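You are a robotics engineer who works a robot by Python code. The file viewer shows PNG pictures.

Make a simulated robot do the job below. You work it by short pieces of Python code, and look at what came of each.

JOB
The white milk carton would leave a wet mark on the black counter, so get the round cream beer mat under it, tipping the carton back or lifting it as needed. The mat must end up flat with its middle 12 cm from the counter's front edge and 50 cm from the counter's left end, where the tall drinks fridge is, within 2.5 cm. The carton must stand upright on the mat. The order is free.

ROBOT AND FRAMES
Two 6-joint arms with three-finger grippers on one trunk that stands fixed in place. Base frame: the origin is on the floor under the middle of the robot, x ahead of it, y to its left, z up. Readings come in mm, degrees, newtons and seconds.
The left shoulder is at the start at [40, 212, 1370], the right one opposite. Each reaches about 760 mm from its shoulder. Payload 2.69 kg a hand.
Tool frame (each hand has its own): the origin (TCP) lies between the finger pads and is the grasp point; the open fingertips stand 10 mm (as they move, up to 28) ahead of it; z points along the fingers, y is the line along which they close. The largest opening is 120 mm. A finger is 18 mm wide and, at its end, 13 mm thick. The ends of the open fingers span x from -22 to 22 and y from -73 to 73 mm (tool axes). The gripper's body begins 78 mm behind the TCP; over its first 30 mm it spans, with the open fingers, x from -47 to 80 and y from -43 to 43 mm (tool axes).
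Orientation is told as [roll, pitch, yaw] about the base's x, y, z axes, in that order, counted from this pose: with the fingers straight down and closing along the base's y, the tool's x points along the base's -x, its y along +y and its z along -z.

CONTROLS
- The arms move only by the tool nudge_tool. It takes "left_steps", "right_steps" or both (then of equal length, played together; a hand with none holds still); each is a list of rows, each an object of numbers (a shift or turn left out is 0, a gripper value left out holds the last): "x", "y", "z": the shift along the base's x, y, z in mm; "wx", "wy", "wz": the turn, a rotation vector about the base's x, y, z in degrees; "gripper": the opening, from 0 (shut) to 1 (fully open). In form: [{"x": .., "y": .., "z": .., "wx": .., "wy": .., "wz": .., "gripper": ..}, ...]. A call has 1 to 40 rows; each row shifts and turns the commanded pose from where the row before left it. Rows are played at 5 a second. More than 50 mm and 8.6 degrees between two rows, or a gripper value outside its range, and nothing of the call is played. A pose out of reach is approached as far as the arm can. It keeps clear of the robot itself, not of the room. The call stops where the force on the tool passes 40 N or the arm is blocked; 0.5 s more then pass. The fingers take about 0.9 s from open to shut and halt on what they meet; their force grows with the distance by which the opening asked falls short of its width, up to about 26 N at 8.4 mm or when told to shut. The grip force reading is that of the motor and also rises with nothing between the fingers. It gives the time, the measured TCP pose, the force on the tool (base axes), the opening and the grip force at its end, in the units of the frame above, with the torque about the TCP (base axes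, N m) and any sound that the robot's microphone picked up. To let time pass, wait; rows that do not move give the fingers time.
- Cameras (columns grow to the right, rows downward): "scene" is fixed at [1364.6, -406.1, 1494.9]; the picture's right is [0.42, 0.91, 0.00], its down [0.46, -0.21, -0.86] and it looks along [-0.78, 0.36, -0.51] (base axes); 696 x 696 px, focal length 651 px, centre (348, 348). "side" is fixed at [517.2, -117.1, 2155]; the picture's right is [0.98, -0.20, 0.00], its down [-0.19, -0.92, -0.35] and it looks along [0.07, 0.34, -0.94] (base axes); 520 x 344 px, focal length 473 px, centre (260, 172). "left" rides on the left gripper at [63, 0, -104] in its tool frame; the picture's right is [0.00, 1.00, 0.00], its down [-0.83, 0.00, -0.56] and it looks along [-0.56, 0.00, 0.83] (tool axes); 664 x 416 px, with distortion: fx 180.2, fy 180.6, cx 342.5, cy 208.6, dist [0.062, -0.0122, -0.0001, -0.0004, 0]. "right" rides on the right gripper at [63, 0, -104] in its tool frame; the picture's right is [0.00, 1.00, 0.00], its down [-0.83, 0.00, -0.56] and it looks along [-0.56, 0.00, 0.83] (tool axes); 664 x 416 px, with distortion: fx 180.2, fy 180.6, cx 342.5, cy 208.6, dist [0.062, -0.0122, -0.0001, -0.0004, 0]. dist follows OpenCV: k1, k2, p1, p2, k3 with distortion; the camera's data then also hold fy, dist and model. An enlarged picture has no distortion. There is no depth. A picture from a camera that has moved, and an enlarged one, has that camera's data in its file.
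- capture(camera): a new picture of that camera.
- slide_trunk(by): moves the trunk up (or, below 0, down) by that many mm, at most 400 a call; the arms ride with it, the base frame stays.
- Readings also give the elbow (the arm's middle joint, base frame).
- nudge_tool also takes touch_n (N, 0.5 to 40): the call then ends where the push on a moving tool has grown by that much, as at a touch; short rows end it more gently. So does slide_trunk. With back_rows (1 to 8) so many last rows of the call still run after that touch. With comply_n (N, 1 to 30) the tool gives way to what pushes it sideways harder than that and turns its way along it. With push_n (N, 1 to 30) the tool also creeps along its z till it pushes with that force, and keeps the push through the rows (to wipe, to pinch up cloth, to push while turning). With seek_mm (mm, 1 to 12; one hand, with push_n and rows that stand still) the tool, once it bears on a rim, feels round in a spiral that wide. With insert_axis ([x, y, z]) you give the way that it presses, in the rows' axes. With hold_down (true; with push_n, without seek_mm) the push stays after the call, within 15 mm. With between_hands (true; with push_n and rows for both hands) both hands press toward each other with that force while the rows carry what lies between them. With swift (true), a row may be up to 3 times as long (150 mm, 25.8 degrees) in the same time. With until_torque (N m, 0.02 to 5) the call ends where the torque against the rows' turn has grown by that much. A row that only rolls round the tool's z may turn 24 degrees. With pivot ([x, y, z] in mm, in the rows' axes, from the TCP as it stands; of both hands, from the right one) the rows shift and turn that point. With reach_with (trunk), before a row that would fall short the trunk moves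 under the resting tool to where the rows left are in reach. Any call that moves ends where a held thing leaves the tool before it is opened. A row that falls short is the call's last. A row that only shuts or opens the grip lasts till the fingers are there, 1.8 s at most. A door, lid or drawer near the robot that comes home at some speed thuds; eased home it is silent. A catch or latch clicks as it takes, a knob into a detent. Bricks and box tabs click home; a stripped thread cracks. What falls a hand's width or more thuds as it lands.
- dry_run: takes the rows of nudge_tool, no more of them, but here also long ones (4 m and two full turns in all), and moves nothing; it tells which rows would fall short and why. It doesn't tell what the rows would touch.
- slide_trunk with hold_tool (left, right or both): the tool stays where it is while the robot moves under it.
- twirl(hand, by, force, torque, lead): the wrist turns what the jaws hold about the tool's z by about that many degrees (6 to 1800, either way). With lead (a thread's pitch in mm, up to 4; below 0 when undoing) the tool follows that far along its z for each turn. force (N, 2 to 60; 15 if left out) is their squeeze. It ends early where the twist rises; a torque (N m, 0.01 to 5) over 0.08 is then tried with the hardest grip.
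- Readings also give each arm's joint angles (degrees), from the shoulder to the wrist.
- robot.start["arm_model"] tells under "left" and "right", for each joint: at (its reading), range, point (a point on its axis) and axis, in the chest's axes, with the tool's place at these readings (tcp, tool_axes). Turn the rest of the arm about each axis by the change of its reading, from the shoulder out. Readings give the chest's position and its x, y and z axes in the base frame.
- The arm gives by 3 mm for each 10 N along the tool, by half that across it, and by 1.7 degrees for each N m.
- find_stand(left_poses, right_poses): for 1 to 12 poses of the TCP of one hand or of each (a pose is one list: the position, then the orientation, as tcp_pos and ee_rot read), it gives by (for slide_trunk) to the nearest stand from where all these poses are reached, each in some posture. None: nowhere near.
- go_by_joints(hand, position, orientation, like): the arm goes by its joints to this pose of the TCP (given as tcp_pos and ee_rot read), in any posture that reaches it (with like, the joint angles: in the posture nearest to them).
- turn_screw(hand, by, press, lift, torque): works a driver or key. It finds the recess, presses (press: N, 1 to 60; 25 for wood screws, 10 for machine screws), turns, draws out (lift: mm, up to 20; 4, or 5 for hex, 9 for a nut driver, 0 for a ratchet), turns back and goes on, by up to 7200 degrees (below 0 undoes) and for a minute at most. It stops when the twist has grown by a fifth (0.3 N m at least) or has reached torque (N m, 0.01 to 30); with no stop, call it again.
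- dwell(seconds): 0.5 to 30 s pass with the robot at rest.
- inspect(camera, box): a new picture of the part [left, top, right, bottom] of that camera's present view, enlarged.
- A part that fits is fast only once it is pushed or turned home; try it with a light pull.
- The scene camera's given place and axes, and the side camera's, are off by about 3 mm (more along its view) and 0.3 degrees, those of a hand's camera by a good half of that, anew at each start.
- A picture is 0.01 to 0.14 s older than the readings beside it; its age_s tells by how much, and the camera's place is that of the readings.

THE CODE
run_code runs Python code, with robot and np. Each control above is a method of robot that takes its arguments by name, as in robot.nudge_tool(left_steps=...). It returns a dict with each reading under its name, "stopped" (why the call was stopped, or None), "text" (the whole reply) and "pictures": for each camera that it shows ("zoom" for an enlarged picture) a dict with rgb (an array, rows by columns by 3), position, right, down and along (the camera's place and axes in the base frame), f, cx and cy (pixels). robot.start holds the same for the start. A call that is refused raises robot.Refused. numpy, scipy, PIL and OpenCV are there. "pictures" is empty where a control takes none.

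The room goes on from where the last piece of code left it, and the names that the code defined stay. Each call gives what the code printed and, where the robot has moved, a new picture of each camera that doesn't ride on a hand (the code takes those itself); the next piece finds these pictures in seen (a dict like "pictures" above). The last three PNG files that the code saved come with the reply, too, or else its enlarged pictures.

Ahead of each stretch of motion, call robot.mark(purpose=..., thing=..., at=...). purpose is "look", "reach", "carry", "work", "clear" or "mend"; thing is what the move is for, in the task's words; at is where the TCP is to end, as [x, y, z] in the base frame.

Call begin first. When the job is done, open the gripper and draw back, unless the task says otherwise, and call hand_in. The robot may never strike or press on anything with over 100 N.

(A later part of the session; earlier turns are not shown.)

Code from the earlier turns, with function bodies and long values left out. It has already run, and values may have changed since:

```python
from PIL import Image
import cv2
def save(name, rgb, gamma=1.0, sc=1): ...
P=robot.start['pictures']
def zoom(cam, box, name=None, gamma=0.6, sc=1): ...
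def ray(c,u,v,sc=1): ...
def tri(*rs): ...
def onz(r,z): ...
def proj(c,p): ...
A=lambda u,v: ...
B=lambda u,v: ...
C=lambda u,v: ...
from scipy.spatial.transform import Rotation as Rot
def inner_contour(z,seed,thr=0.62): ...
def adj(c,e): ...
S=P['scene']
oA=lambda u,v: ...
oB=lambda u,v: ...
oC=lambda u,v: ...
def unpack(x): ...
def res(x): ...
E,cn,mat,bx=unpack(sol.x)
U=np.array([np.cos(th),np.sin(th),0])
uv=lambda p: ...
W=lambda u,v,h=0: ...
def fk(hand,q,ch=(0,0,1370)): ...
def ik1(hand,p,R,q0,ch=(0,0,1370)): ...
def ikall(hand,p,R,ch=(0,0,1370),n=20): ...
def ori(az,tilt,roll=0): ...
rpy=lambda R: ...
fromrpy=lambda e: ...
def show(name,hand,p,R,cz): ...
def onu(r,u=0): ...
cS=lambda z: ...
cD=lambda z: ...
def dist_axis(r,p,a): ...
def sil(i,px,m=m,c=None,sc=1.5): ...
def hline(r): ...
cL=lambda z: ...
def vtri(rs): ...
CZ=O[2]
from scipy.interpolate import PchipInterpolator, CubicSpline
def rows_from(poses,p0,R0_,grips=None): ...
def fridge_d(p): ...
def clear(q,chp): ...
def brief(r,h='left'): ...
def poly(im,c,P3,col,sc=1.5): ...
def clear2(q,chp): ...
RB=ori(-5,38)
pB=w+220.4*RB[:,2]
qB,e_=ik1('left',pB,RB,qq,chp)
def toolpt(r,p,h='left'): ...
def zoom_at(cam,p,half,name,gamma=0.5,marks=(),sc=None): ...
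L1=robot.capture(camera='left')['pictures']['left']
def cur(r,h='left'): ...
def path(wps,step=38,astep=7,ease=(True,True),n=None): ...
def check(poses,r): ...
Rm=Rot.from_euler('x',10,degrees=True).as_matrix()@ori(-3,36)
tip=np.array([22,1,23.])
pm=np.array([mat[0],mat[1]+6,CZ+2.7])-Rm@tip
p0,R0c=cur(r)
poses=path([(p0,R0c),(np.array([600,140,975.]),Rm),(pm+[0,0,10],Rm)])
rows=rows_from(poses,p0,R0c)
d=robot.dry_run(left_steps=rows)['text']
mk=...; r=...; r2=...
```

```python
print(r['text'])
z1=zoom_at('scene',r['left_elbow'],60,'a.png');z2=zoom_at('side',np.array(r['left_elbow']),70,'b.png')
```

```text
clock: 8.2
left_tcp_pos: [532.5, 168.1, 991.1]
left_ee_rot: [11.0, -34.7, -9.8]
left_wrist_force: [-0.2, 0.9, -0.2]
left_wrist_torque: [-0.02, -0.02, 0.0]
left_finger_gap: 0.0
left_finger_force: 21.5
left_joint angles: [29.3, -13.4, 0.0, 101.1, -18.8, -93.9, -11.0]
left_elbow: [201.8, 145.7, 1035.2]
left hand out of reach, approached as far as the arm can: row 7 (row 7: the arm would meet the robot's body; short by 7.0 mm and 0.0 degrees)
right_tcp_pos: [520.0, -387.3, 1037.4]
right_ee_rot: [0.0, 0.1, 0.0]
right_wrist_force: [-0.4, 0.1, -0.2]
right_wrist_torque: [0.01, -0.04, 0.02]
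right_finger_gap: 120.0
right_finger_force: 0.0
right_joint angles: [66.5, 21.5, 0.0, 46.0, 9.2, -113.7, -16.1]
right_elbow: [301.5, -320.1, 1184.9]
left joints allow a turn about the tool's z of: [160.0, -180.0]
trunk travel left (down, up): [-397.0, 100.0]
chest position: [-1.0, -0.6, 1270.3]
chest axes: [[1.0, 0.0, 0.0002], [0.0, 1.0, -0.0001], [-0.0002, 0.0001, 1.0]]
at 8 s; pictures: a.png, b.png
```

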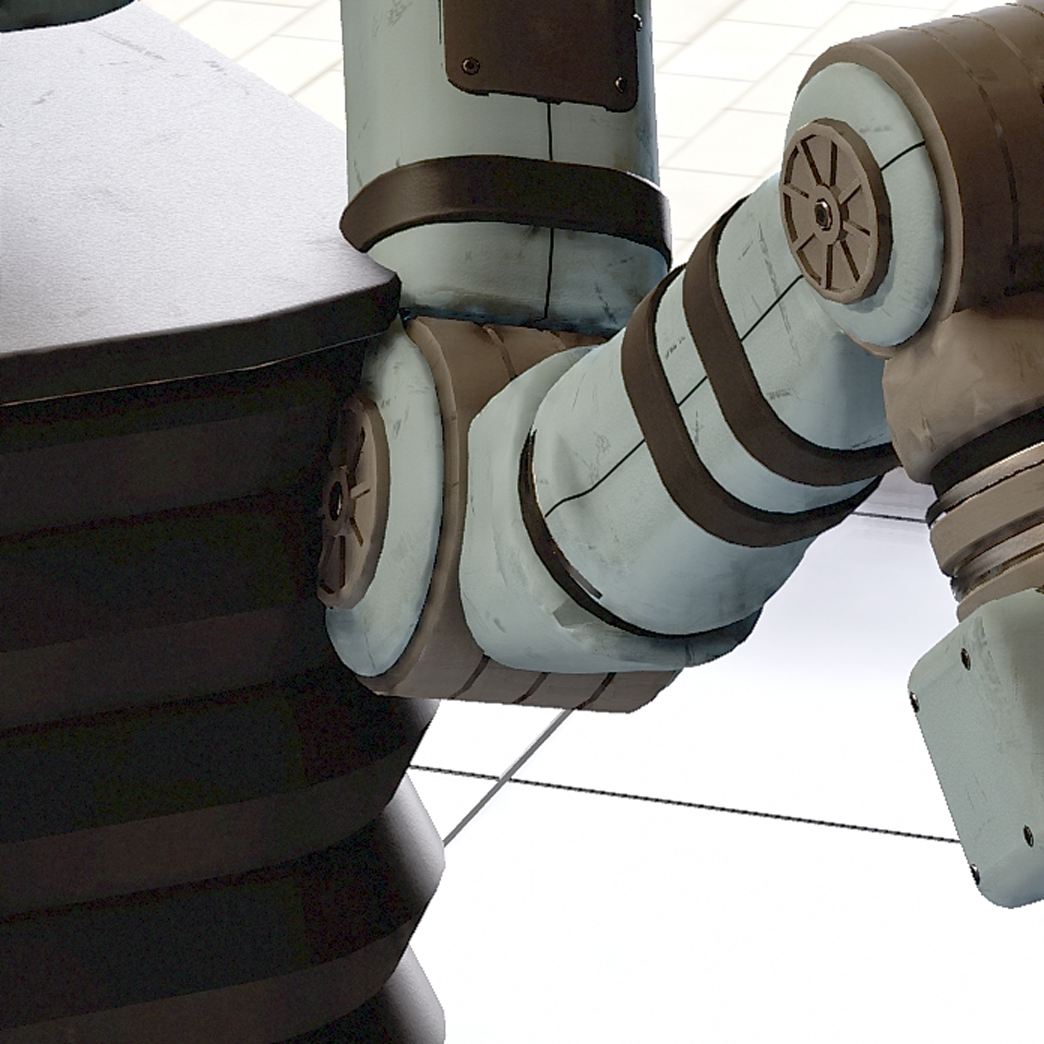

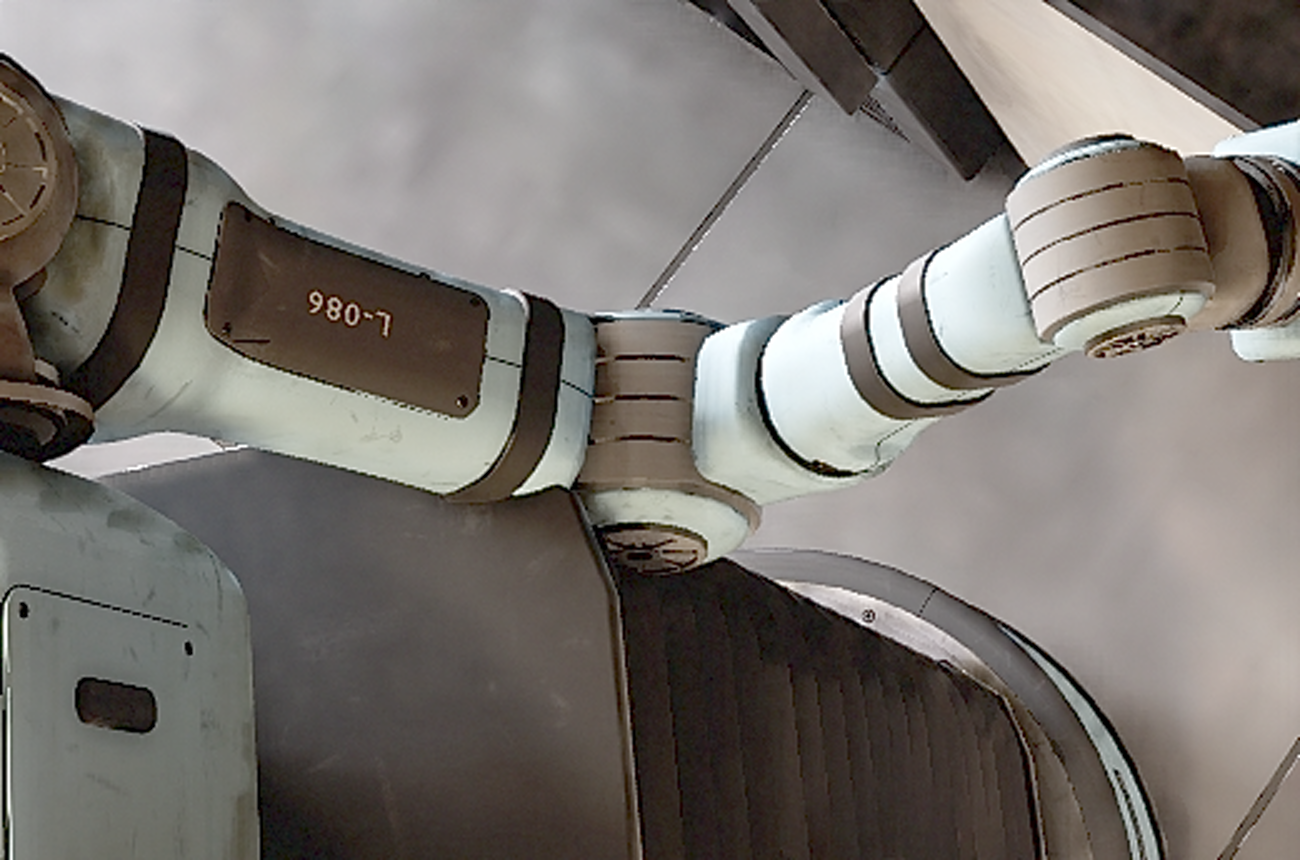

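```python
Rz=lambda a:Rot.from_euler('z',a,degrees=True).as_matrix()
Rm=Rz(-20)@Rot.from_euler('x',9,degrees=True).as_matrix()@ori(0,37)
pm=np.array([mat[0],mat[1]+6,CZ+2.7])-Rm@tip
p0,R0c=cur(r)
poses=path([(p0,R0c),(np.array([570,156,984.]),Rz(-14)@Rot.from_euler('x',9,degrees=True).as_matrix()@ori(0,37)),(pm+[0,0,10],Rm)],step=33)
check(poses,r)
rows=rows_from(poses,p0,R0c)
d=robot.dry_run(left_steps=rows)['text'];print(d)
def notes(r):
    for l in r['text'].split('\n'):
        if not l.startswith(('left_','right_','chest','clock','trunk')): print('  !',l)
if 'every row' in d:
    robot.mark(purpose='reach',thing='round cream beer mat',at=[float(v) for v in pm])
    r=robot.nudge_tool(left_steps=rows);brief(r);notes(r)
    mk=[toolpt(r,tip),np.array([mat[0],mat[1],CZ+2.7])]
    z1=zoom_at('scene',mk[1],55,'a.png',marks=mk)
    L3=robot.capture(camera='left')['pictures']['left'];save('c.png',L3['rgb'],0.7,2);r3=r
```

```text
[539.1 166.1 990.4] [462.5   0.1] [ 30.1 -12.3   0.   99.4 -16.  -92.8 -12.3] 0.0 fridge 318 elbow [ 207.  149. 1037.]
[554.1 161.4 987.7] [476.4   7.3] [ 31.6 -10.2   0.   95.9 -10.9 -89.9 -15. ] 0.0 fridge 310 elbow [ 213.  159. 1039.]
[576.2 153.8 982.3] [497.5  17.6] [ 34.7  -8.9   0.   88.6  -7.  -85.4 -17.1] 0.0 fridge 306 elbow [ 226.  166. 1048.]
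[602.5 143.9 973. ] [523.   29.1] [ 39.   -8.3   0.   78.   -4.8 -79.3 -18.3] 0.0 fridge 306 elbow [ 243.  169. 1062.]
[627.5 133.8 961.4] [547.9  39.7] [ 43.9  -8.2   0.   65.7  -3.7 -71.9 -18.7] 0.0 fridge 309 elbow [ 260.  169. 1080.]
[646.6 125.8 951.3] [567.   47.4] [ 48.6  -8.3   0.   53.9  -3.5 -64.9 -18.2] 0.0 fridge 313 elbow [ 275.  169. 1099.]
[655.6 121.9 946.2] [576.2  51. ] [ 51.4  -8.4   0.   47.   -3.6 -60.8 -17.5] 0.0 fridge 316 elbow [ 283.  168. 1111.]
every row is in reach
stopped: None | t 10.2 | tcp [655.8, 125.2, 945.7] [11.2, -36.9, -26.3] | F [-0.3, -0.7, 1.1] [0.04, 0.01, 0.01] | gap 0.0 21.0 | q [50.3, -8.3, 0.0, 49.0, -3.6, -61.3, -17.3] | elbow [279.9, 170.9, 1107.8] | chest [-0.8, -0.8, 1270.3]
  ! left joints allow a turn about the tool's z of: [150.0, -190.0]
at 10 s; pictures: scene, side, a.png, c.png
```

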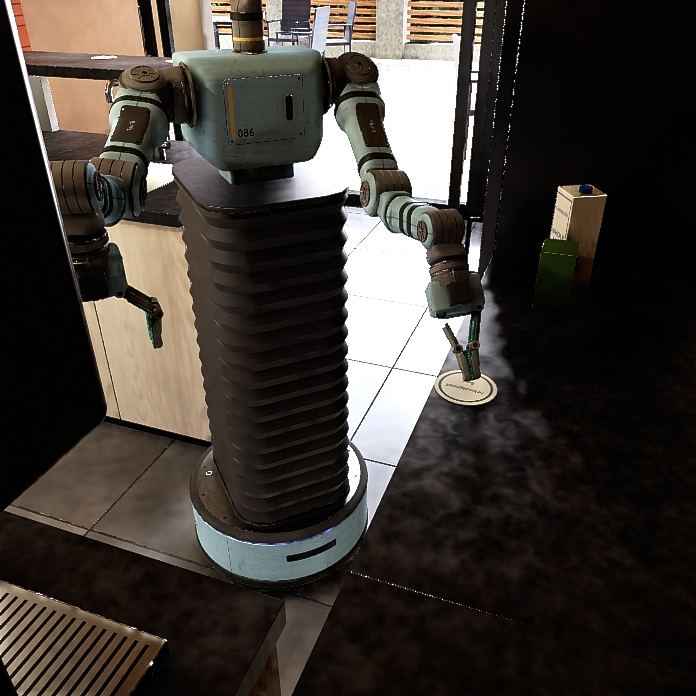

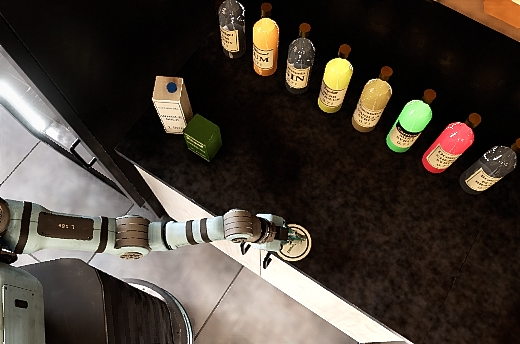

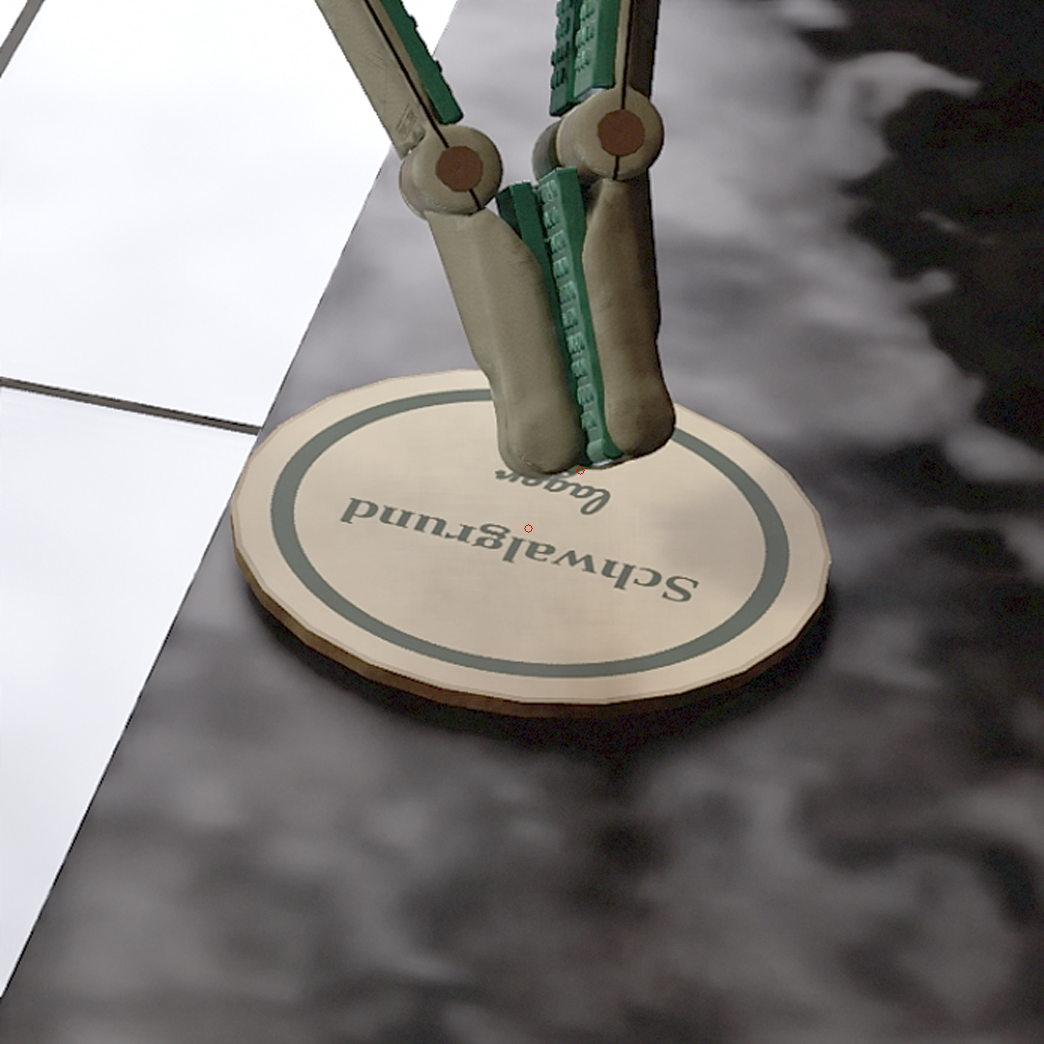

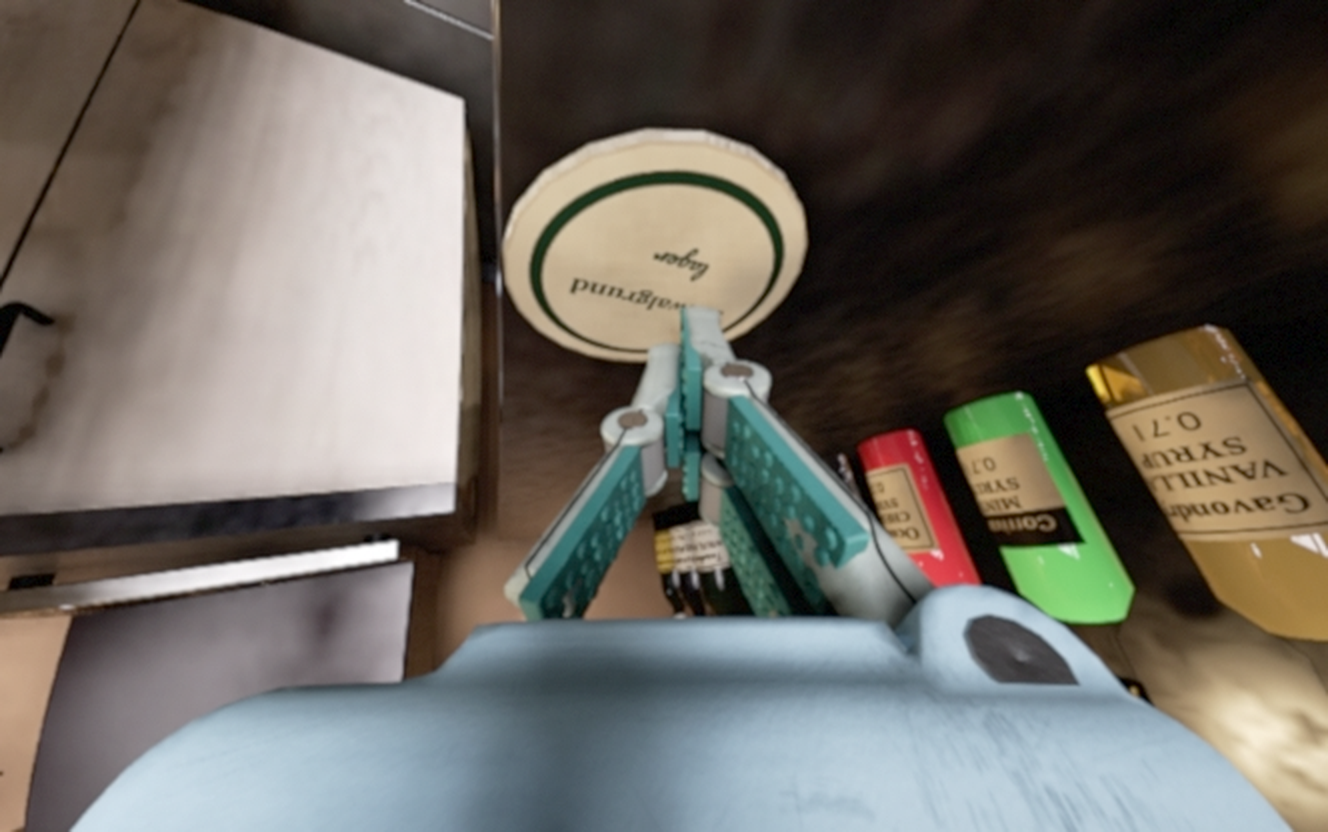

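```python
robot.mark(purpose='reach',thing='round cream beer mat',at=[656,125,935])
r=robot.nudge_tool(left_steps=[{'z':-4},{'z':-3}]+[{'z':-1.5}]*7,touch_n=3);brief(r);notes(r);print(toolpt(r,tip))
```

```text
stopped: stopped in row 7 (left hand): the force on the tool changed by as much as was asked; the commanded pose now lies on the row's line, as far along as the tool got | t 12.1 | tcp [654.9, 125.2, 935.8] [11.4, -37.0, -26.3] | F [0.2, -0.6, 0.9] [-0.01, -0.01, -0.01] | gap 0.0 21.5 | q [50.3, -8.3, 0.0, 46.6, -3.7, -58.8, -17.2] | elbow [279.9, 170.9, 1107.8] | chest [-0.7, -0.8, 1270.3]
  ! left joints allow a turn about the tool's z of: [150.0, -190.0]
  ! stopped in row 7 (left hand): the force on the tool changed by as much as was asked; the commanded pose now lies on the row's line, as far along as the tool got
[653.7 132.  904.7]
at 12 s; pictures: scene, side
```

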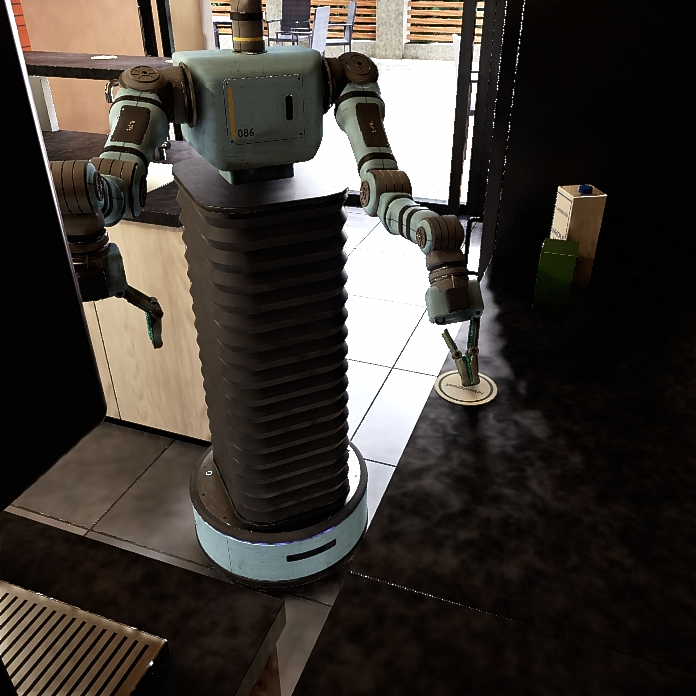

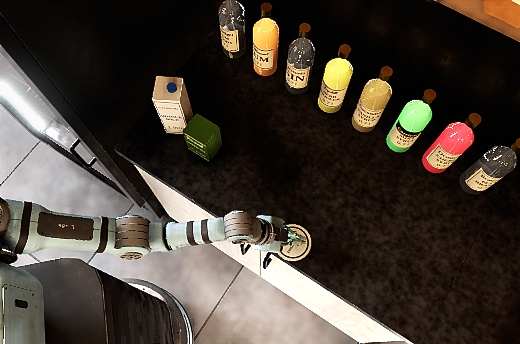

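```python
def mat_fit(guess,cam='scene',name=None):
    c=adj(P[cam],E[cam]);g=np.array([guess[0],guess[1],CZ+2.7]);u,v=proj(c,g);hf=70 if cam=='scene' else 45
    z=adj(zoom(cam,[int(u-hf),int(v-hf),int(u+hf),int(v+hf)]),E[cam])
    xs=np.arange(-90,90,.5);X,Y=np.meshgrid(xs,xs);Q=np.stack([X+g[0],Y+g[1],0*X+g[2]],-1)-z['position']
    d=Q@z['along'];mx=(z['cx']+z['f']*(Q@z['right'])/d-.5).astype(np.float32);my=(z['cy']+z['f']*(Q@z['down'])/d-.5).astype(np.float32)
    top=cv2.remap(z['rgb'],mx,my,cv2.INTER_LINEAR).astype(float)
    msk=((top[...,0]>110)&(top[...,0]-top[...,2]>28)).astype(np.float32)
    k=np.arange(-112,113)*.5;rr=np.hypot(*np.meshgrid(k,k));ker=(((rr>44.5)&(rr<50))*1.-((rr>=50)&(rr<55))*1.-((rr>39.5)&(rr<42.5))*1.).astype(np.float32)
    sc=cv2.filter2D(msk,-1,ker,borderType=cv2.BORDER_CONSTANT);i,j=np.unravel_index(sc.argmax(),sc.shape)
    if name:
        im=top.astype(np.uint8).copy();cv2.circle(im,(int(j),int(i)),100,(255,0,0),1);save(name,im[::-1],0.7,2)
    return np.array([g[0]+xs[j],g[1]+xs[i]]),sc.max()
m0,s0=mat_fit(mat);print(m0,s0)
TG=W(500,120);D=TG[:2]-m0;dist=np.linalg.norm(D);e2=D/dist
robot.mark(purpose='work',thing='round cream beer mat',at=[float(654.9+D[0]),float(125.2+D[1]),935.0])
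mk_rows=lambda ls:[{'x':float(e2[0]*l),'y':float(e2[1]*l)} for l in ls]
kw=dict(push_n=5,insert_axis=[0,0,-1])
try:
    r=robot.nudge_tool(left_steps=mk_rows([0,3,7,10,10]),**kw)
except robot.Refused as ex:
    print(ex);kw=dict(push_n=5);r=robot.nudge_tool(left_steps=mk_rows([0,3,7,10,10]),**kw)
brief(r);notes(r)
m1,s1=mat_fit(m0+e2*20);print(m1,s1)
if r['stopped'] is None and np.linalg.norm(m1-(m0+e2*30))<8:
    D=TG[:2]-m1;dist=np.linalg.norm(D);e2=D/dist;w=np.array([6,10,11,11,11,11,8,4.]);
    r=robot.nudge_tool(left_steps=mk_rows(w/w.sum()*dist),**kw);brief(r);notes(r)
    m1=TG[:2]
m2,s2=mat_fit(m1,name='a.png');print(m2,uv(m2),s2)
m3,s3=mat_fit(m1,'side',name='b.png');print(m3,uv(m3),s3)
```

```text
[654.6 122.7] 4420.0
stopped: None | t 13.7 | tcp [654.2, 153.3, 934.4] [11.2, -37.1, -26.3] | F [0.9, -1.1, 3.8] [0.01, -0.05, -0.02] | gap 0.0 21.4 | q [49.0, -4.7, 0.0, 49.5, 0.5, -60.2, -20.2] | elbow [277.3, 185.9, 1100.0] | chest [-0.3, -1.3, 1269.5]
  ! left joints allow a turn about the tool's z of: [150.0, -190.0]
[654.3 148.2] 4754.0
stopped: None | t 15.7 | tcp [650.3, 229.6, 935.5] [11.2, -37.1, -26.4] | F [-0.6, -1.8, 3.8] [-0.06, -0.03, -0.03] | gap 0.0 21.2 | q [47.9, 4.7, 0.0, 51.8, 11.1, -62.0, -26.9] | elbow [274.6, 234.6, 1095.1] | chest [-0.5, -1.4, 1269.5]
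  ! left joints allow a turn about the tool's z of: [140.0, -200.0]
[652.3 214.1] [508.8 114. ] 4902.0
[651.8 214.1] [508.5 113.6] 4011.0
at 16 s; pictures: scene, side, a.png, b.png
```

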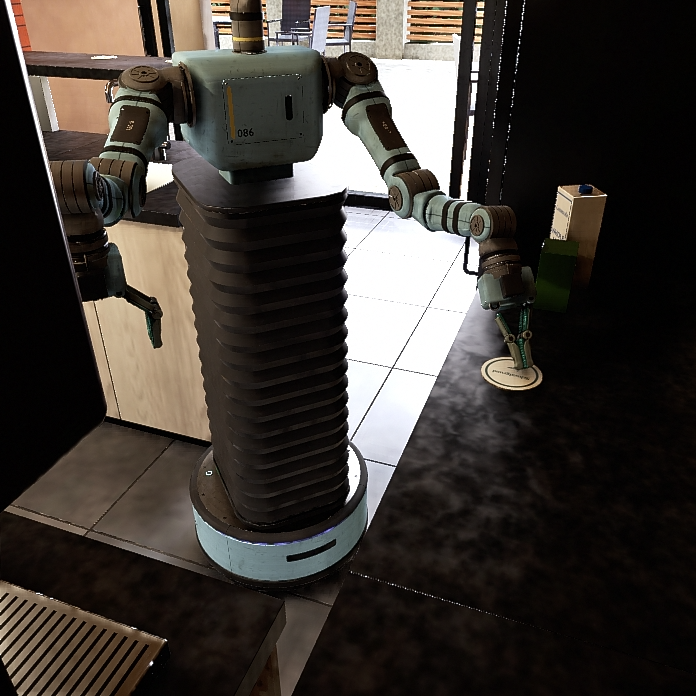

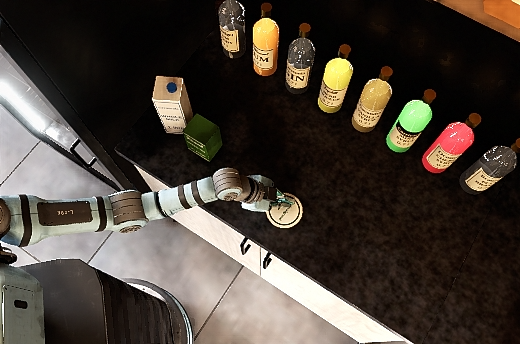

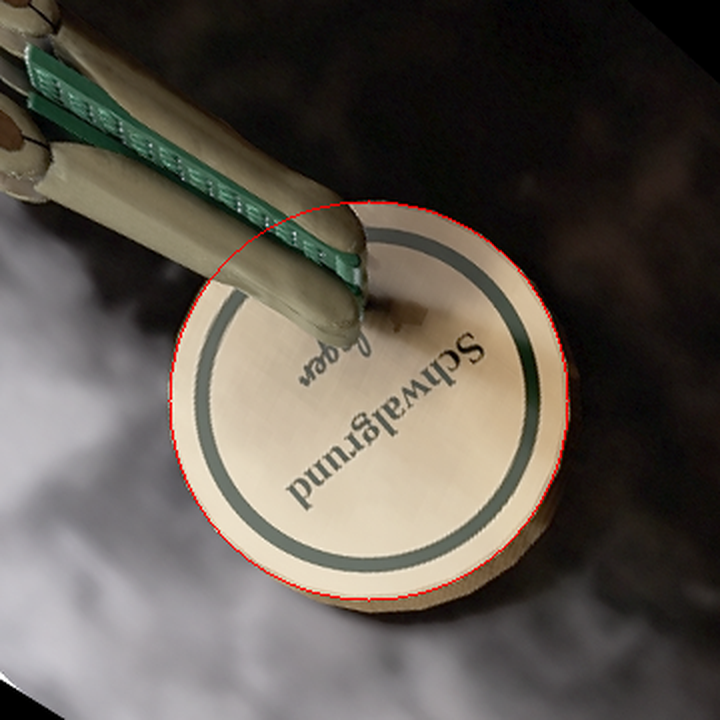

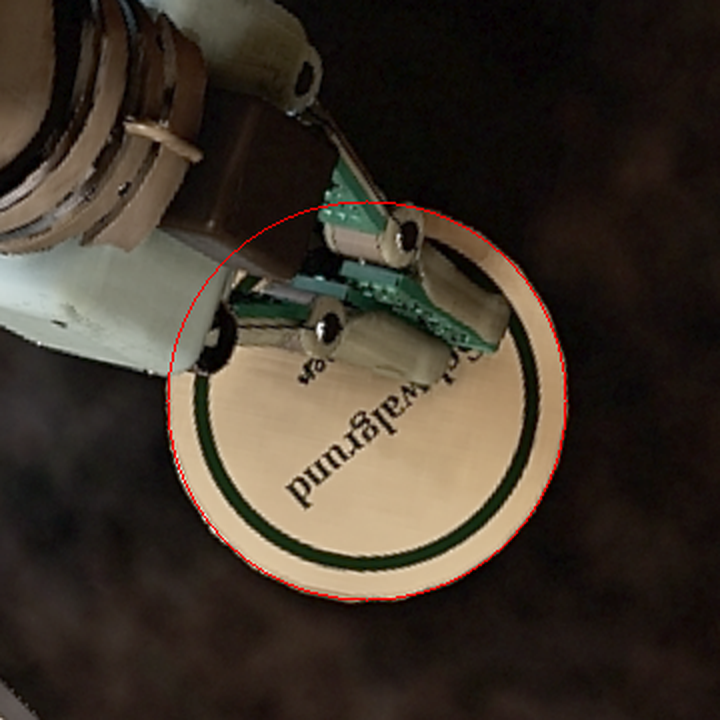

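```python
D=(TG[:2]-(m2+m3)/2)*1.12;dist=np.linalg.norm(D);e2=D/dist
robot.mark(purpose='work',thing='round cream beer mat',at=[float(650.3+D[0]),float(229.6+D[1]),935.0])
r=robot.nudge_tool(left_steps=mk_rows(np.array([.3,.4,.3])*dist),**kw);brief(r);notes(r)
m2,s2=mat_fit(TG);m3,s3=mat_fit(TG,'side');print(uv(m2),uv(m3))
AZ=np.degrees(bx['c'][2])+90;TL=73
Rg=ori(AZ,TL);ad=lambda az:np.array([np.cos(np.radians(az)),np.sin(np.radians(az)),0])
Cc=np.array([bx['c'][0],bx['c'][1],CZ]);Z=np.array([0,0,1.])
pg=Cc-6*ad(AZ)+155*Z
p0,R0c=cur(r)
wps=[(p0,R0c),(p0+[-6,2,35],R0c),(W(350,75,160),ori(22,55)),(pg-125*ad(AZ)+22*Z+12*U,ori(AZ-8,TL-2)),(pg-70*ad(AZ)+12*Z,Rg),(pg,Rg)]
posesG=path(wps,step=36,astep=7);check(posesG,r)
gr=[None,None]+[min(.92,(i+1)/7) for i in range(len(posesG)-2)]
rowsG=rows_from(posesG,p0,R0c,gr)
print(max(np.linalg.norm([w['x'],w['y'],w['z']]) for w in rowsG),max(np.linalg.norm([w['wx'],w['wy'],w['wz']]) for w in rowsG))
print(robot.dry_run(left_steps=rowsG)['text'])
# carry preview
AP=46;pp_=TG-6*ad(AP)+(155+3)*Z
wps=[(pg,Rg),(pg+[-3,-2,60],Rg),(pg+[-2,-14,132],Rg),(W(215,125,305),ori(62,TL)),(W(345,112,290),ori(52,TL)),(pp_+[-12,12,45],ori(AP,TL)),(pp_+10*Z,ori(AP,TL))]
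rr=dict(r);rr['left_joint angles']=[15,30,0,107,-35,-95,59];print('carry');check(path(wps,step=33),rr)
print('column corner',tri(ray(z1,0,0),ray(z2,0,0))[0]*0, onz(ray(z2,570,487,2.5),1100),onz(ray(z2,620,590,2.5),1100))
```

```text
stopped: None | t 16.7 | tcp [648.2, 241.8, 935.4] [11.3, -37.2, -26.4] | F [0.3, -1.2, 5.8] [-0.03, 0.02, 0.01] | gap 0.0 21.7 | q [47.3, 6.1, 0.0, 52.5, 12.6, -62.3, -27.7] | elbow [275.3, 243.4, 1092.4] | chest [-0.7, -1.7, 1269.6]
  ! left joints allow a turn about the tool's z of: [140.0, -200.0]
[500.7 119.3] [500.  119.3]
[646.9 242.2 946.6] [485.1 130. ] [ 47.4   6.5   0.   55.2  12.7 -65.  -27.3] 0.0 fridge 248 elbow [ 272.  244. 1093.]
[642.9 243.6 968.3] [481.3 128.2] [ 47.3   7.    0.   60.6  12.7 -70.2 -26.3] 0.0 fridge 245 elbow [ 272.  246. 1093.]
[633.7 246.8 987.4] [472.5 124. ] [ 45.8   7.7   0.   68.   12.7 -75.3 -24. ] 0.0 fridge 240 elbow [ 267.  249. 1087.]
[ 618.   252.5 1006.4] [457.4 117. ] [ 42.3   8.4   0.   78.4  11.6 -80.  -18.2] 0.0 fridge 233 elbow [ 255.  253. 1074.]
[ 598.3  260.1 1023.2] [438.1 108.4] [ 38.1   9.    0.   89.3   9.2 -83.6 -10.4] 0.0 fridge 226 elbow [ 239.  256. 1059.]
[ 576.   269.  1037.5] [415.9  99. ] [ 33.7   9.2   0.   99.7   5.2 -86.5  -1.9] 0.0 fridge 220 elbow [ 223.  257. 1044.]
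[ 552.7  278.9 1049. ] [392.5  89.6] [ 29.6   8.6   0.  108.5  -0.3 -88.7   5.9] 0.0 fridge 220 elbow [ 206.  254. 1031.]
[ 530.2  289.4 1057.6] [369.2  81.1] [ 26.1   7.4   0.  115.6  -6.8 -90.5  12.1] 0.0 fridge 224 elbow [ 192.  248. 1021.]
[ 510.   299.9 1063. ] [347.4  74.2] [ 23.2   5.8   0.  120.7 -13.4 -91.6  16.1] 0.0 fridge 232 elbow [ 179.  240. 1013.]
[ 488.4  310.6 1066.9] [324.6  66.6] [ 20.3   3.6   0.  125.  -20.8 -92.   18.4] 0.0 fridge 241 elbow [ 167.  229. 1005.]
[ 464.3  321.9 1070.4] [299.6  57.6] [ 17.3   0.6   0.  128.9 -29.4 -91.5  19.7] 0.0 fridge 256 elbow [153. 213. 998.]
[ 439.9  334.3 1073.5] [273.5  49.2] [ 14.3  -2.5   0.  131.7 -38.3 -90.   21. ] 0.0 fridge 272 elbow [138. 197. 993.]
[ 417.2  348.2 1076. ] [247.6  43. ] [ 11.9  -4.8   0.  133.3 -46.5 -88.   23.3] 0.0 fridge 283 elbow [126. 186. 990.]
[ 398.5  364.  1077.9] [223.2  41. ] [ 10.3  -5.2   0.  133.3 -53.2 -87.   26.9] 0.0 fridge 284 elbow [118. 184. 987.]
[ 385.9  382.  1079.1] [201.6  44.9] [  9.9  -3.4   0.  131.8 -57.8 -87.8  31.5] 0.0 fridge 276 elbow [117. 193. 986.]
[ 381.7  402.8 1079.4] [183.9  56.6] [ 11.    0.4   0.  128.5 -59.8 -90.4  36.7] 0.0 fridge 257 elbow [122. 213. 987.]
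[ 384.3  434.9 1074.7] [163.1  81.2] [ 12.9   7.5   0.  122.1 -58.7 -93.8  44.1] 0.0 fridge 220 elbow [131. 248. 993.]
[ 389.4  470.4 1068.2] [141.7 109.9] [ 13.4  15.9   0.  117.  -52.7 -95.7  50.7] 0.0 fridge 173 elbow [ 132.  290. 1002.]
[ 396.6  499.7 1063. ] [126.1 135.8] [ 13.6  22.5   0.  112.9 -46.1 -95.2  55.6] 0.0 fridge 137 elbow [ 129.  323. 1013.]
[ 403.6  520.6 1059.2] [116.3 155.5] [ 14.1  26.4   0.  109.  -42.2 -93.6  58.8] 0.0 fridge 117 elbow [ 130.  341. 1022.]
[ 407.1  530.2 1057.5] [112.  164.8] [ 14.4  28.    0.  107.  -40.6 -92.6  60.1] 0.0 fridge 110 elbow [ 130.  348. 1026.]
36.36383358887535 8.820536147385967
every row is in reach
carry
[ 406.4  530.1 1067.1] [111.5 164.2] [ 15.2  28.6   0.  108.4 -39.9 -94.   58.8] 0.0 fridge 106 elbow [ 133.  351. 1029.]
[ 405.   529.6 1087.9] [111.  162.8] [ 17.   29.9   0.  110.9 -38.7 -97.   55.7] 0.0 fridge 100 elbow [ 140.  356. 1035.]
[ 404.1  528.2 1116.6] [111.3 161.2] [  20.4   31.2    0.   113.7  -37.6 -100.8   51.3] 0.0 fridge 94 elbow [ 152.  362. 1044.]
[ 404.3  525.  1153.4] [113.7 159.1] [  25.9   31.7    0.   116.1  -37.3 -105.    45. ] 0.0 fridge 96 elbow [ 173.  364. 1057.]
[ 404.9  518.6 1184.8] [118.6 155. ] [  31.5   30.6    0.   117.5  -38.8 -107.9   38.5] 0.0 fridge 107 elbow [ 194.  359. 1069.]
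[ 409.3  504.8 1196. ] [131.5 148.3] [  34.    27.2    0.   118.6  -41.6 -108.1   34. ] 0.0 fridge 127 elbow [ 208.  344. 1069.]
[ 424.6  475.3 1203.2] [163.1 138.2] [  36.2   20.5    0.   120.3  -44.9 -105.8   28.1] 0.0 fridge 165 elbow [ 224.  313. 1065.]
[ 444.1  441.9 1207. ] [200.5 128.3] [  37.8   12.7    0.   120.9  -48.1 -102.1   23. ] 0.0 fridge 207 elbow [ 236.  275. 1061.]
[ 462.1  414.6 1207.1] [232.6 121.7] [ 38.9   6.1   0.  119.5 -51.1 -98.   20.6] 0.0 fridge 241 elbow [ 244.  241. 1060.]
[ 481.9  388.7 1204.8] [264.8 117.3] [ 39.6   0.2   0.  116.7 -53.8 -93.6  19.9] 0.0 fridge 269 elbow [ 247.  211. 1062.]
[ 502.9  363.8 1200.8] [297.3 114.5] [ 40.3  -4.9   0.  112.8 -56.1 -89.2  20.6] 0.0 fridge 293 elbow [ 249.  185. 1065.]
[ 523.9  340.3 1195.6] [328.8 112.7] [ 41.1  -9.    0.  108.1 -58.2 -85.2  22.5] 0.0 fridge 311 elbow [ 250.  165. 1070.]
[ 544.3  318.4 1189.1] [358.6 111.6] [ 41.9 -12.1   0.  102.7 -60.2 -81.7  25.4] 0.0 fridge 326 elbow [ 251.  149. 1075.]
[ 565.8  296.9 1177.5] [389.  111.5] [ 42.6 -14.6   0.   96.4 -62.1 -78.   29.6] 0.0 fridge 336 elbow [ 252.  137. 1080.]
[ 587.5  276.2 1161.3] [419.1 112.2] [ 43.4 -16.3   0.   89.  -64.  -74.3  35. ] 0.0 fridge 344 elbow [ 252.  128. 1084.]
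[ 607.8  257.2 1141.6] [446.9 113.1] [ 44.4 -17.3   0.   80.8 -66.3 -70.9  41.5] 0.0 fridge 349 elbow [ 255.  123. 1089.]
[ 625.3  240.8 1119.8] [470.8 113.8] [ 45.8 -17.9   0.   71.8 -69.  -67.9  48.9] 0.0 fridge 353 elbow [ 258.  120. 1095.]
[ 637.2  229.2 1099. ] [487.5 114. ] [ 47.2 -18.2   0.   63.4 -71.8 -66.   56.2] 0.0 fridge 355 elbow [ 262.  119. 1101.]
[ 643.6  222.8 1079.8] [496.5 114. ] [ 48.1 -18.1   0.   56.8 -74.2 -64.5  62.2] 0.0 fridge 355 elbow [ 265.  119. 1104.]
[ 646.2  220.3 1070.5] [500.1 114. ] [ 48.6 -18.    0.   53.6 -75.3 -63.8  65.2] 0.0 fridge 355 elbow [ 266.  120. 1106.]
column corner [-0.  0.  0.] [ 189.3  116.6 1100. ] [ 203.8   76.4 1100. ]
at 17 s; pictures: scene, side, 057_zoom.png, 058_zoom.png
```

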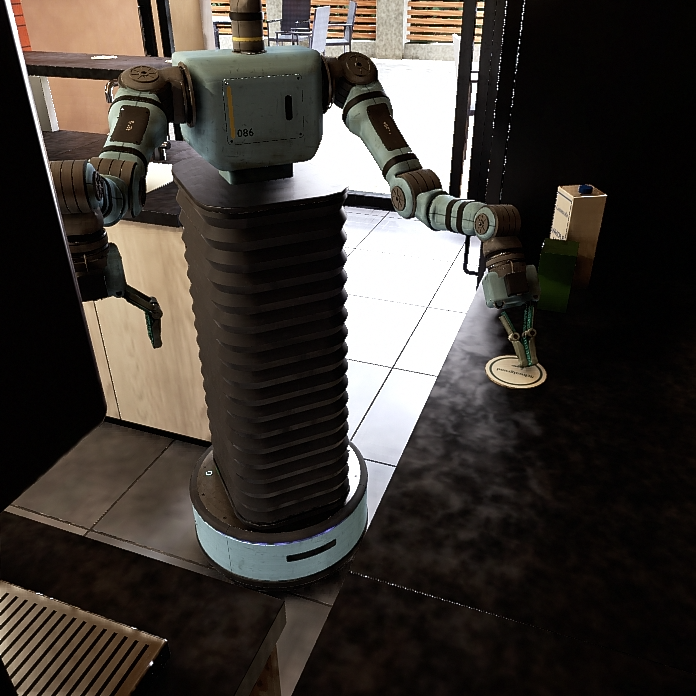

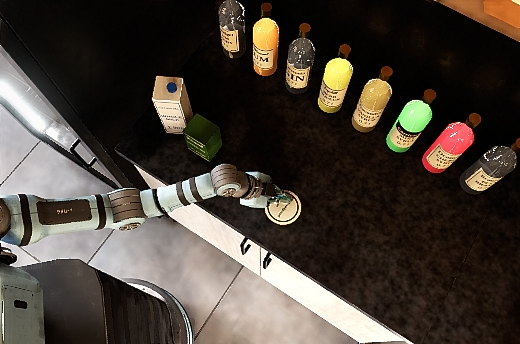

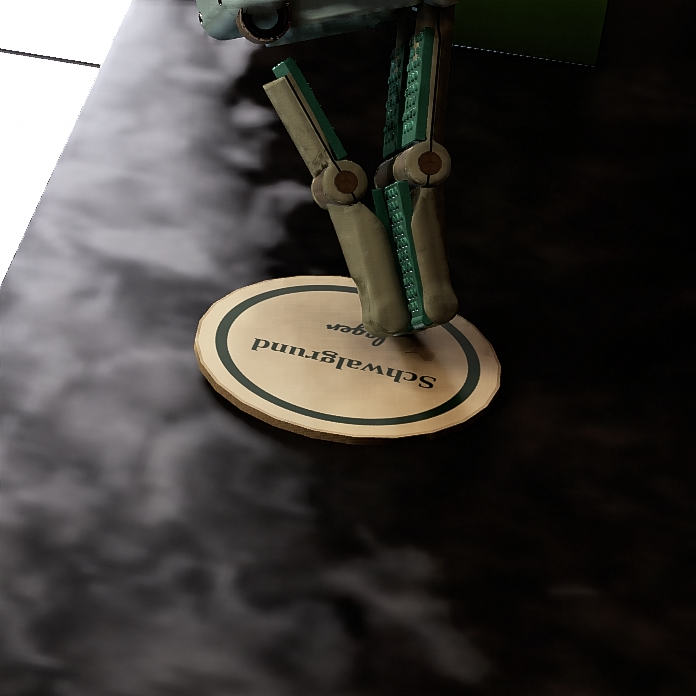

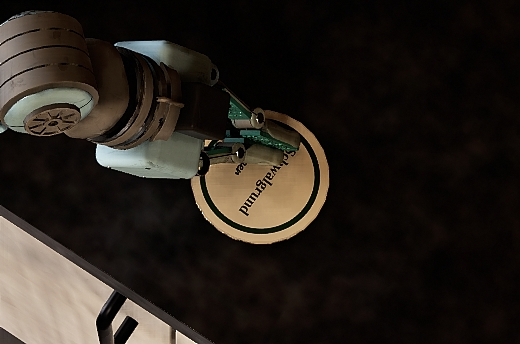

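```python
cc,e_=tri(ray(z2,570,487,2.5),ray(cS(S),347,189));print(cc,e_)
outl=[onz(ray(z2,*p,2.5),cc[2]) for p in[(100,478),(250,448),(570,487),(620,590),(635,850)]];print(np.array(outl))
edge=np.array([a+(b-a)*s-[0,0,dz] for a,b in zip(outl,outl[1:]) for s in np.linspace(0,1,12) for dz in range(0,200,15)])
def col_clear(q,c_):
    _,_,pts=fk('left',q,c_);d=(pts[2]-pts[1]);d/=np.linalg.norm(d)
    ua=np.array([pts[1]+d*s for s in np.linspace(100,250,16)])
    return min(np.linalg.norm(ua[:,None]-edge[None],axis=2).min()-39,np.linalg.norm(pts[3]-edge,axis=1).min()-50)
print('at the halt',col_clear(np.array(r2['left_joint angles']),np.array(r2['chest position'])))
def hand_pts(g):
    h=60*g;zt=23-13*g**2;zk=zt-52;Ps=[]
    for z in np.linspace(zk-8,zt,5):
        for y in (h,h+13+(7 if z<zk+10 else 0)): Ps+=[(22,y,z),(-22,y,z),(9,-y,z),(-9,-y,z)]
    Ps+=[(x,y,z) for x in(-30,30) for y in(-43,0,43) for z in(-78,-125)]+[(x,y,z) for x in(55,90) for y in(-18,18) for z in(-90,-130)]+[(45,0,-160),(45,0,-220)]
    return np.array(Ps,float)
def box_d(Pw,b):
    a=b[2];q=(Pw-[b[0],b[1],CZ+b[5]/2])@Rz(np.degrees(a));d=np.abs(q)-np.array(b[3:6])/2
    return (np.linalg.norm(np.maximum(d,0),axis=1)+np.minimum(d.max(1),0)).min()
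def check2(poses,r,gr,extra=None):
    q=np.array(r['left_joint angles']);c_=np.array(r['chest position']);g=0
    for (p,R),gg in zip(poses,gr):
        g=g if gg is None else gg
        q,e_=ik1('left',p,R,q,c_);H=hand_pts(g)
        if extra is not None: H=np.r_[H,extra]
        Pw=p+H@R.T
        print(uv(p),round(p[2]-CZ),q[[0,1,3,5]],round(e_,1),'col',round(col_clear(q,c_)),'fridge',round(min(clear2(q,c_),min(fridge_d(x) for x in Pw))),'green',round(box_d(Pw,bx['g'])),'carton',round(box_d(Pw,bx['c'])),'low',round(Pw[:,2].min()-CZ))
wps=[(p0,R0c),(p0+[-6,3,35],R0c),(W(330,90,170),ori(20,57)),(pg-108*ad(AZ)+24*Z+14*U,ori(AZ-16,TL-3)),(pg-62*ad(AZ)+13*Z,ori(AZ-3,TL)),(pg,Rg)]
posesG=path(wps,step=36,astep=6.5)
gr=[None,None]+[min(.92,(i+1)/9) for i in range(len(posesG)-2)]
check2(posesG,r,gr)
rowsG=rows_from(posesG,p0,R0c,gr)
mx=lambda rows:(max(np.linalg.norm([w['x'],w['y'],w['z']]) for w in rows),max(np.linalg.norm([w['wx'],w['wy'],w['wz']]) for w in rows))
print(mx(rowsG));print(robot.dry_run(left_steps=rowsG)['text'])
```

```text
[ 190.6  121.2 1098.5] [4.6 4.6]
[[  22.5  154.3 1098.5]
 [  76.1  154.4 1098.5]
 [ 188.9  116.9 1098.5]
 [ 203.4   76.7 1098.5]
 [ 200.8  -13.  1098.5]]
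at the halt -19.973462550061775
[484.9 130.2] 44 [ 47.4   6.6  55.2 -64.9] 0.0 col 75 fridge 247 green 100 carton 205 low 13
[480.8 128.8] 66 [ 47.3   7.1  60.5 -70.1] 0.0 col 76 fridge 245 green 97 carton 202 low 34
[471.1 125.9] 85 [ 45.9   8.   67.7 -75.2] 0.0 col 76 fridge 239 green 93 carton 196 low 55
[454.9 121.1] 106 [ 42.8   9.4  77.8 -79.9] 0.0 col 75 fridge 229 green 94 carton 190 low 77
[434.1 115.3] 125 [ 38.8  10.9  88.5 -83.3] 0.0 col 73 fridge 217 green 92 carton 187 low 97
[410.3 109. ] 141 [ 34.5  12.5  98.7 -85.7] 0.0 col 72 fridge 204 green 98 carton 176 low 113
[385.  102.5] 154 [ 30.3  13.9 107.7 -87.5] 0.0 col 70 fridge 192 green 79 carton 168 low 127
[359.6  96.4] 163 [ 26.4  14.8 115.2 -89. ] 0.0 col 67 fridge 184 green 61 carton 144 low 137
[335.6  91.1] 169 [ 23.   15.2 120.9 -90.1] 0.0 col 65 fridge 179 green 37 carton 124 low 143
[312.6  85.7] 172 [ 19.8  15.1 125.4 -91.2] 0.0 col 63 fridge 178 green 29 carton 102 low 142
[287.3  77.9] 174 [ 16.4  14.5 129.9 -92.4] 0.0 col 60 fridge 181 green 37 carton 81 low 140
[261.   69.6] 176 [ 13.2  13.3 133.7 -93.4] 0.0 col 56 fridge 187 green 48 carton 69 low 137
[235.3  62.8] 177 [ 10.3  11.9 136.3 -93.7] 0.0 col 52 fridge 195 green 60 carton 67 low 134
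[211.6  59.8] 178 [  8.3  11.  137.2 -93.5] 0.0 col 49 fridge 193 green 68 carton 63 low 131
[191.4  62.5] 179 [  7.6  10.9 136.1 -93.5] 0.0 col 48 fridge 176 green 61 carton 57 low 128
[176.  73.] 179 [  8.7  11.8 132.4 -93.8] 0.0 col 51 fridge 161 green 52 carton 50 low 124
[160.   90.2] 174 [ 10.6  13.5 125.7 -94.1] 0.0 col 56 fridge 146 green 44 carton 36 low 117
[142.  110.9] 168 [ 11.9  17.7 119.4 -95.1] 0.0 col 67 fridge 129 green 37 carton 23 low 108
[126.9 134.2] 162 [ 13.   22.9 114.1 -95.2] 0.0 col 80 fridge 114 green 31 carton 19 low 102
[116.7 154.7] 157 [ 14.   26.4 109.3 -93.7] 0.0 col 89 fridge 104 green 30 carton 20 low 98
[112.  164.8] 155 [ 14.4  28.  107.  -92.6] 0.0 col 92 fridge 100 green 31 carton 21 low 95
(np.float64(29.408341876249995), np.float64(8.128479281681406))
every row is in reach
at 17 s; pictures: scene, side
```

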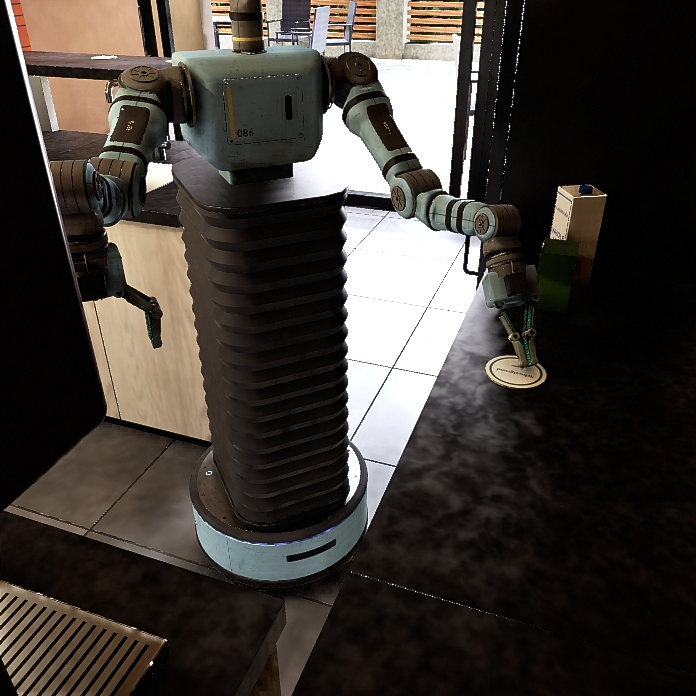

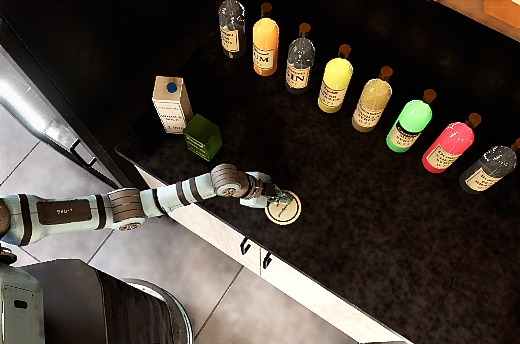

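```python
robot.mark(purpose='reach',thing='white milk carton',at=[float(v) for v in pg])
r=robot.nudge_tool(left_steps=rowsG);brief(r);notes(r);print(pg,rpy(Rg))
z1=zoom_at('scene',pg,70,'a.png');z2=zoom_at('side',pg,40,'b.png')
L4=robot.capture(camera='left')['pictures']['left'];save('c.png',L4['rgb'],0.7,2)
m2,s2=mat_fit(TG);print(uv(m2))
```

```text
stopped: None | t 21.2 | tcp [407.0, 532.6, 1053.3] [0.6, -72.7, 73.6] | F [-0.2, 1.0, -0.7] [-0.03, -0.01, 0.0] | gap 110.0 0.1 | q [13.9, 27.8, 0.0, 107.0, -40.5, -92.5, 60.5] | elbow [127.8, 345.7, 1027.4] | chest [-0.0, 0.2, 1270.6]
  ! left joints allow a turn about the tool's z of: [230.0, -110.0]
[ 407.1  530.2 1057.5] [  0.  -73.   74.2]
[500.4 119.6]
at 21 s; pictures: scene, side, a.png, b.png, c.png
```

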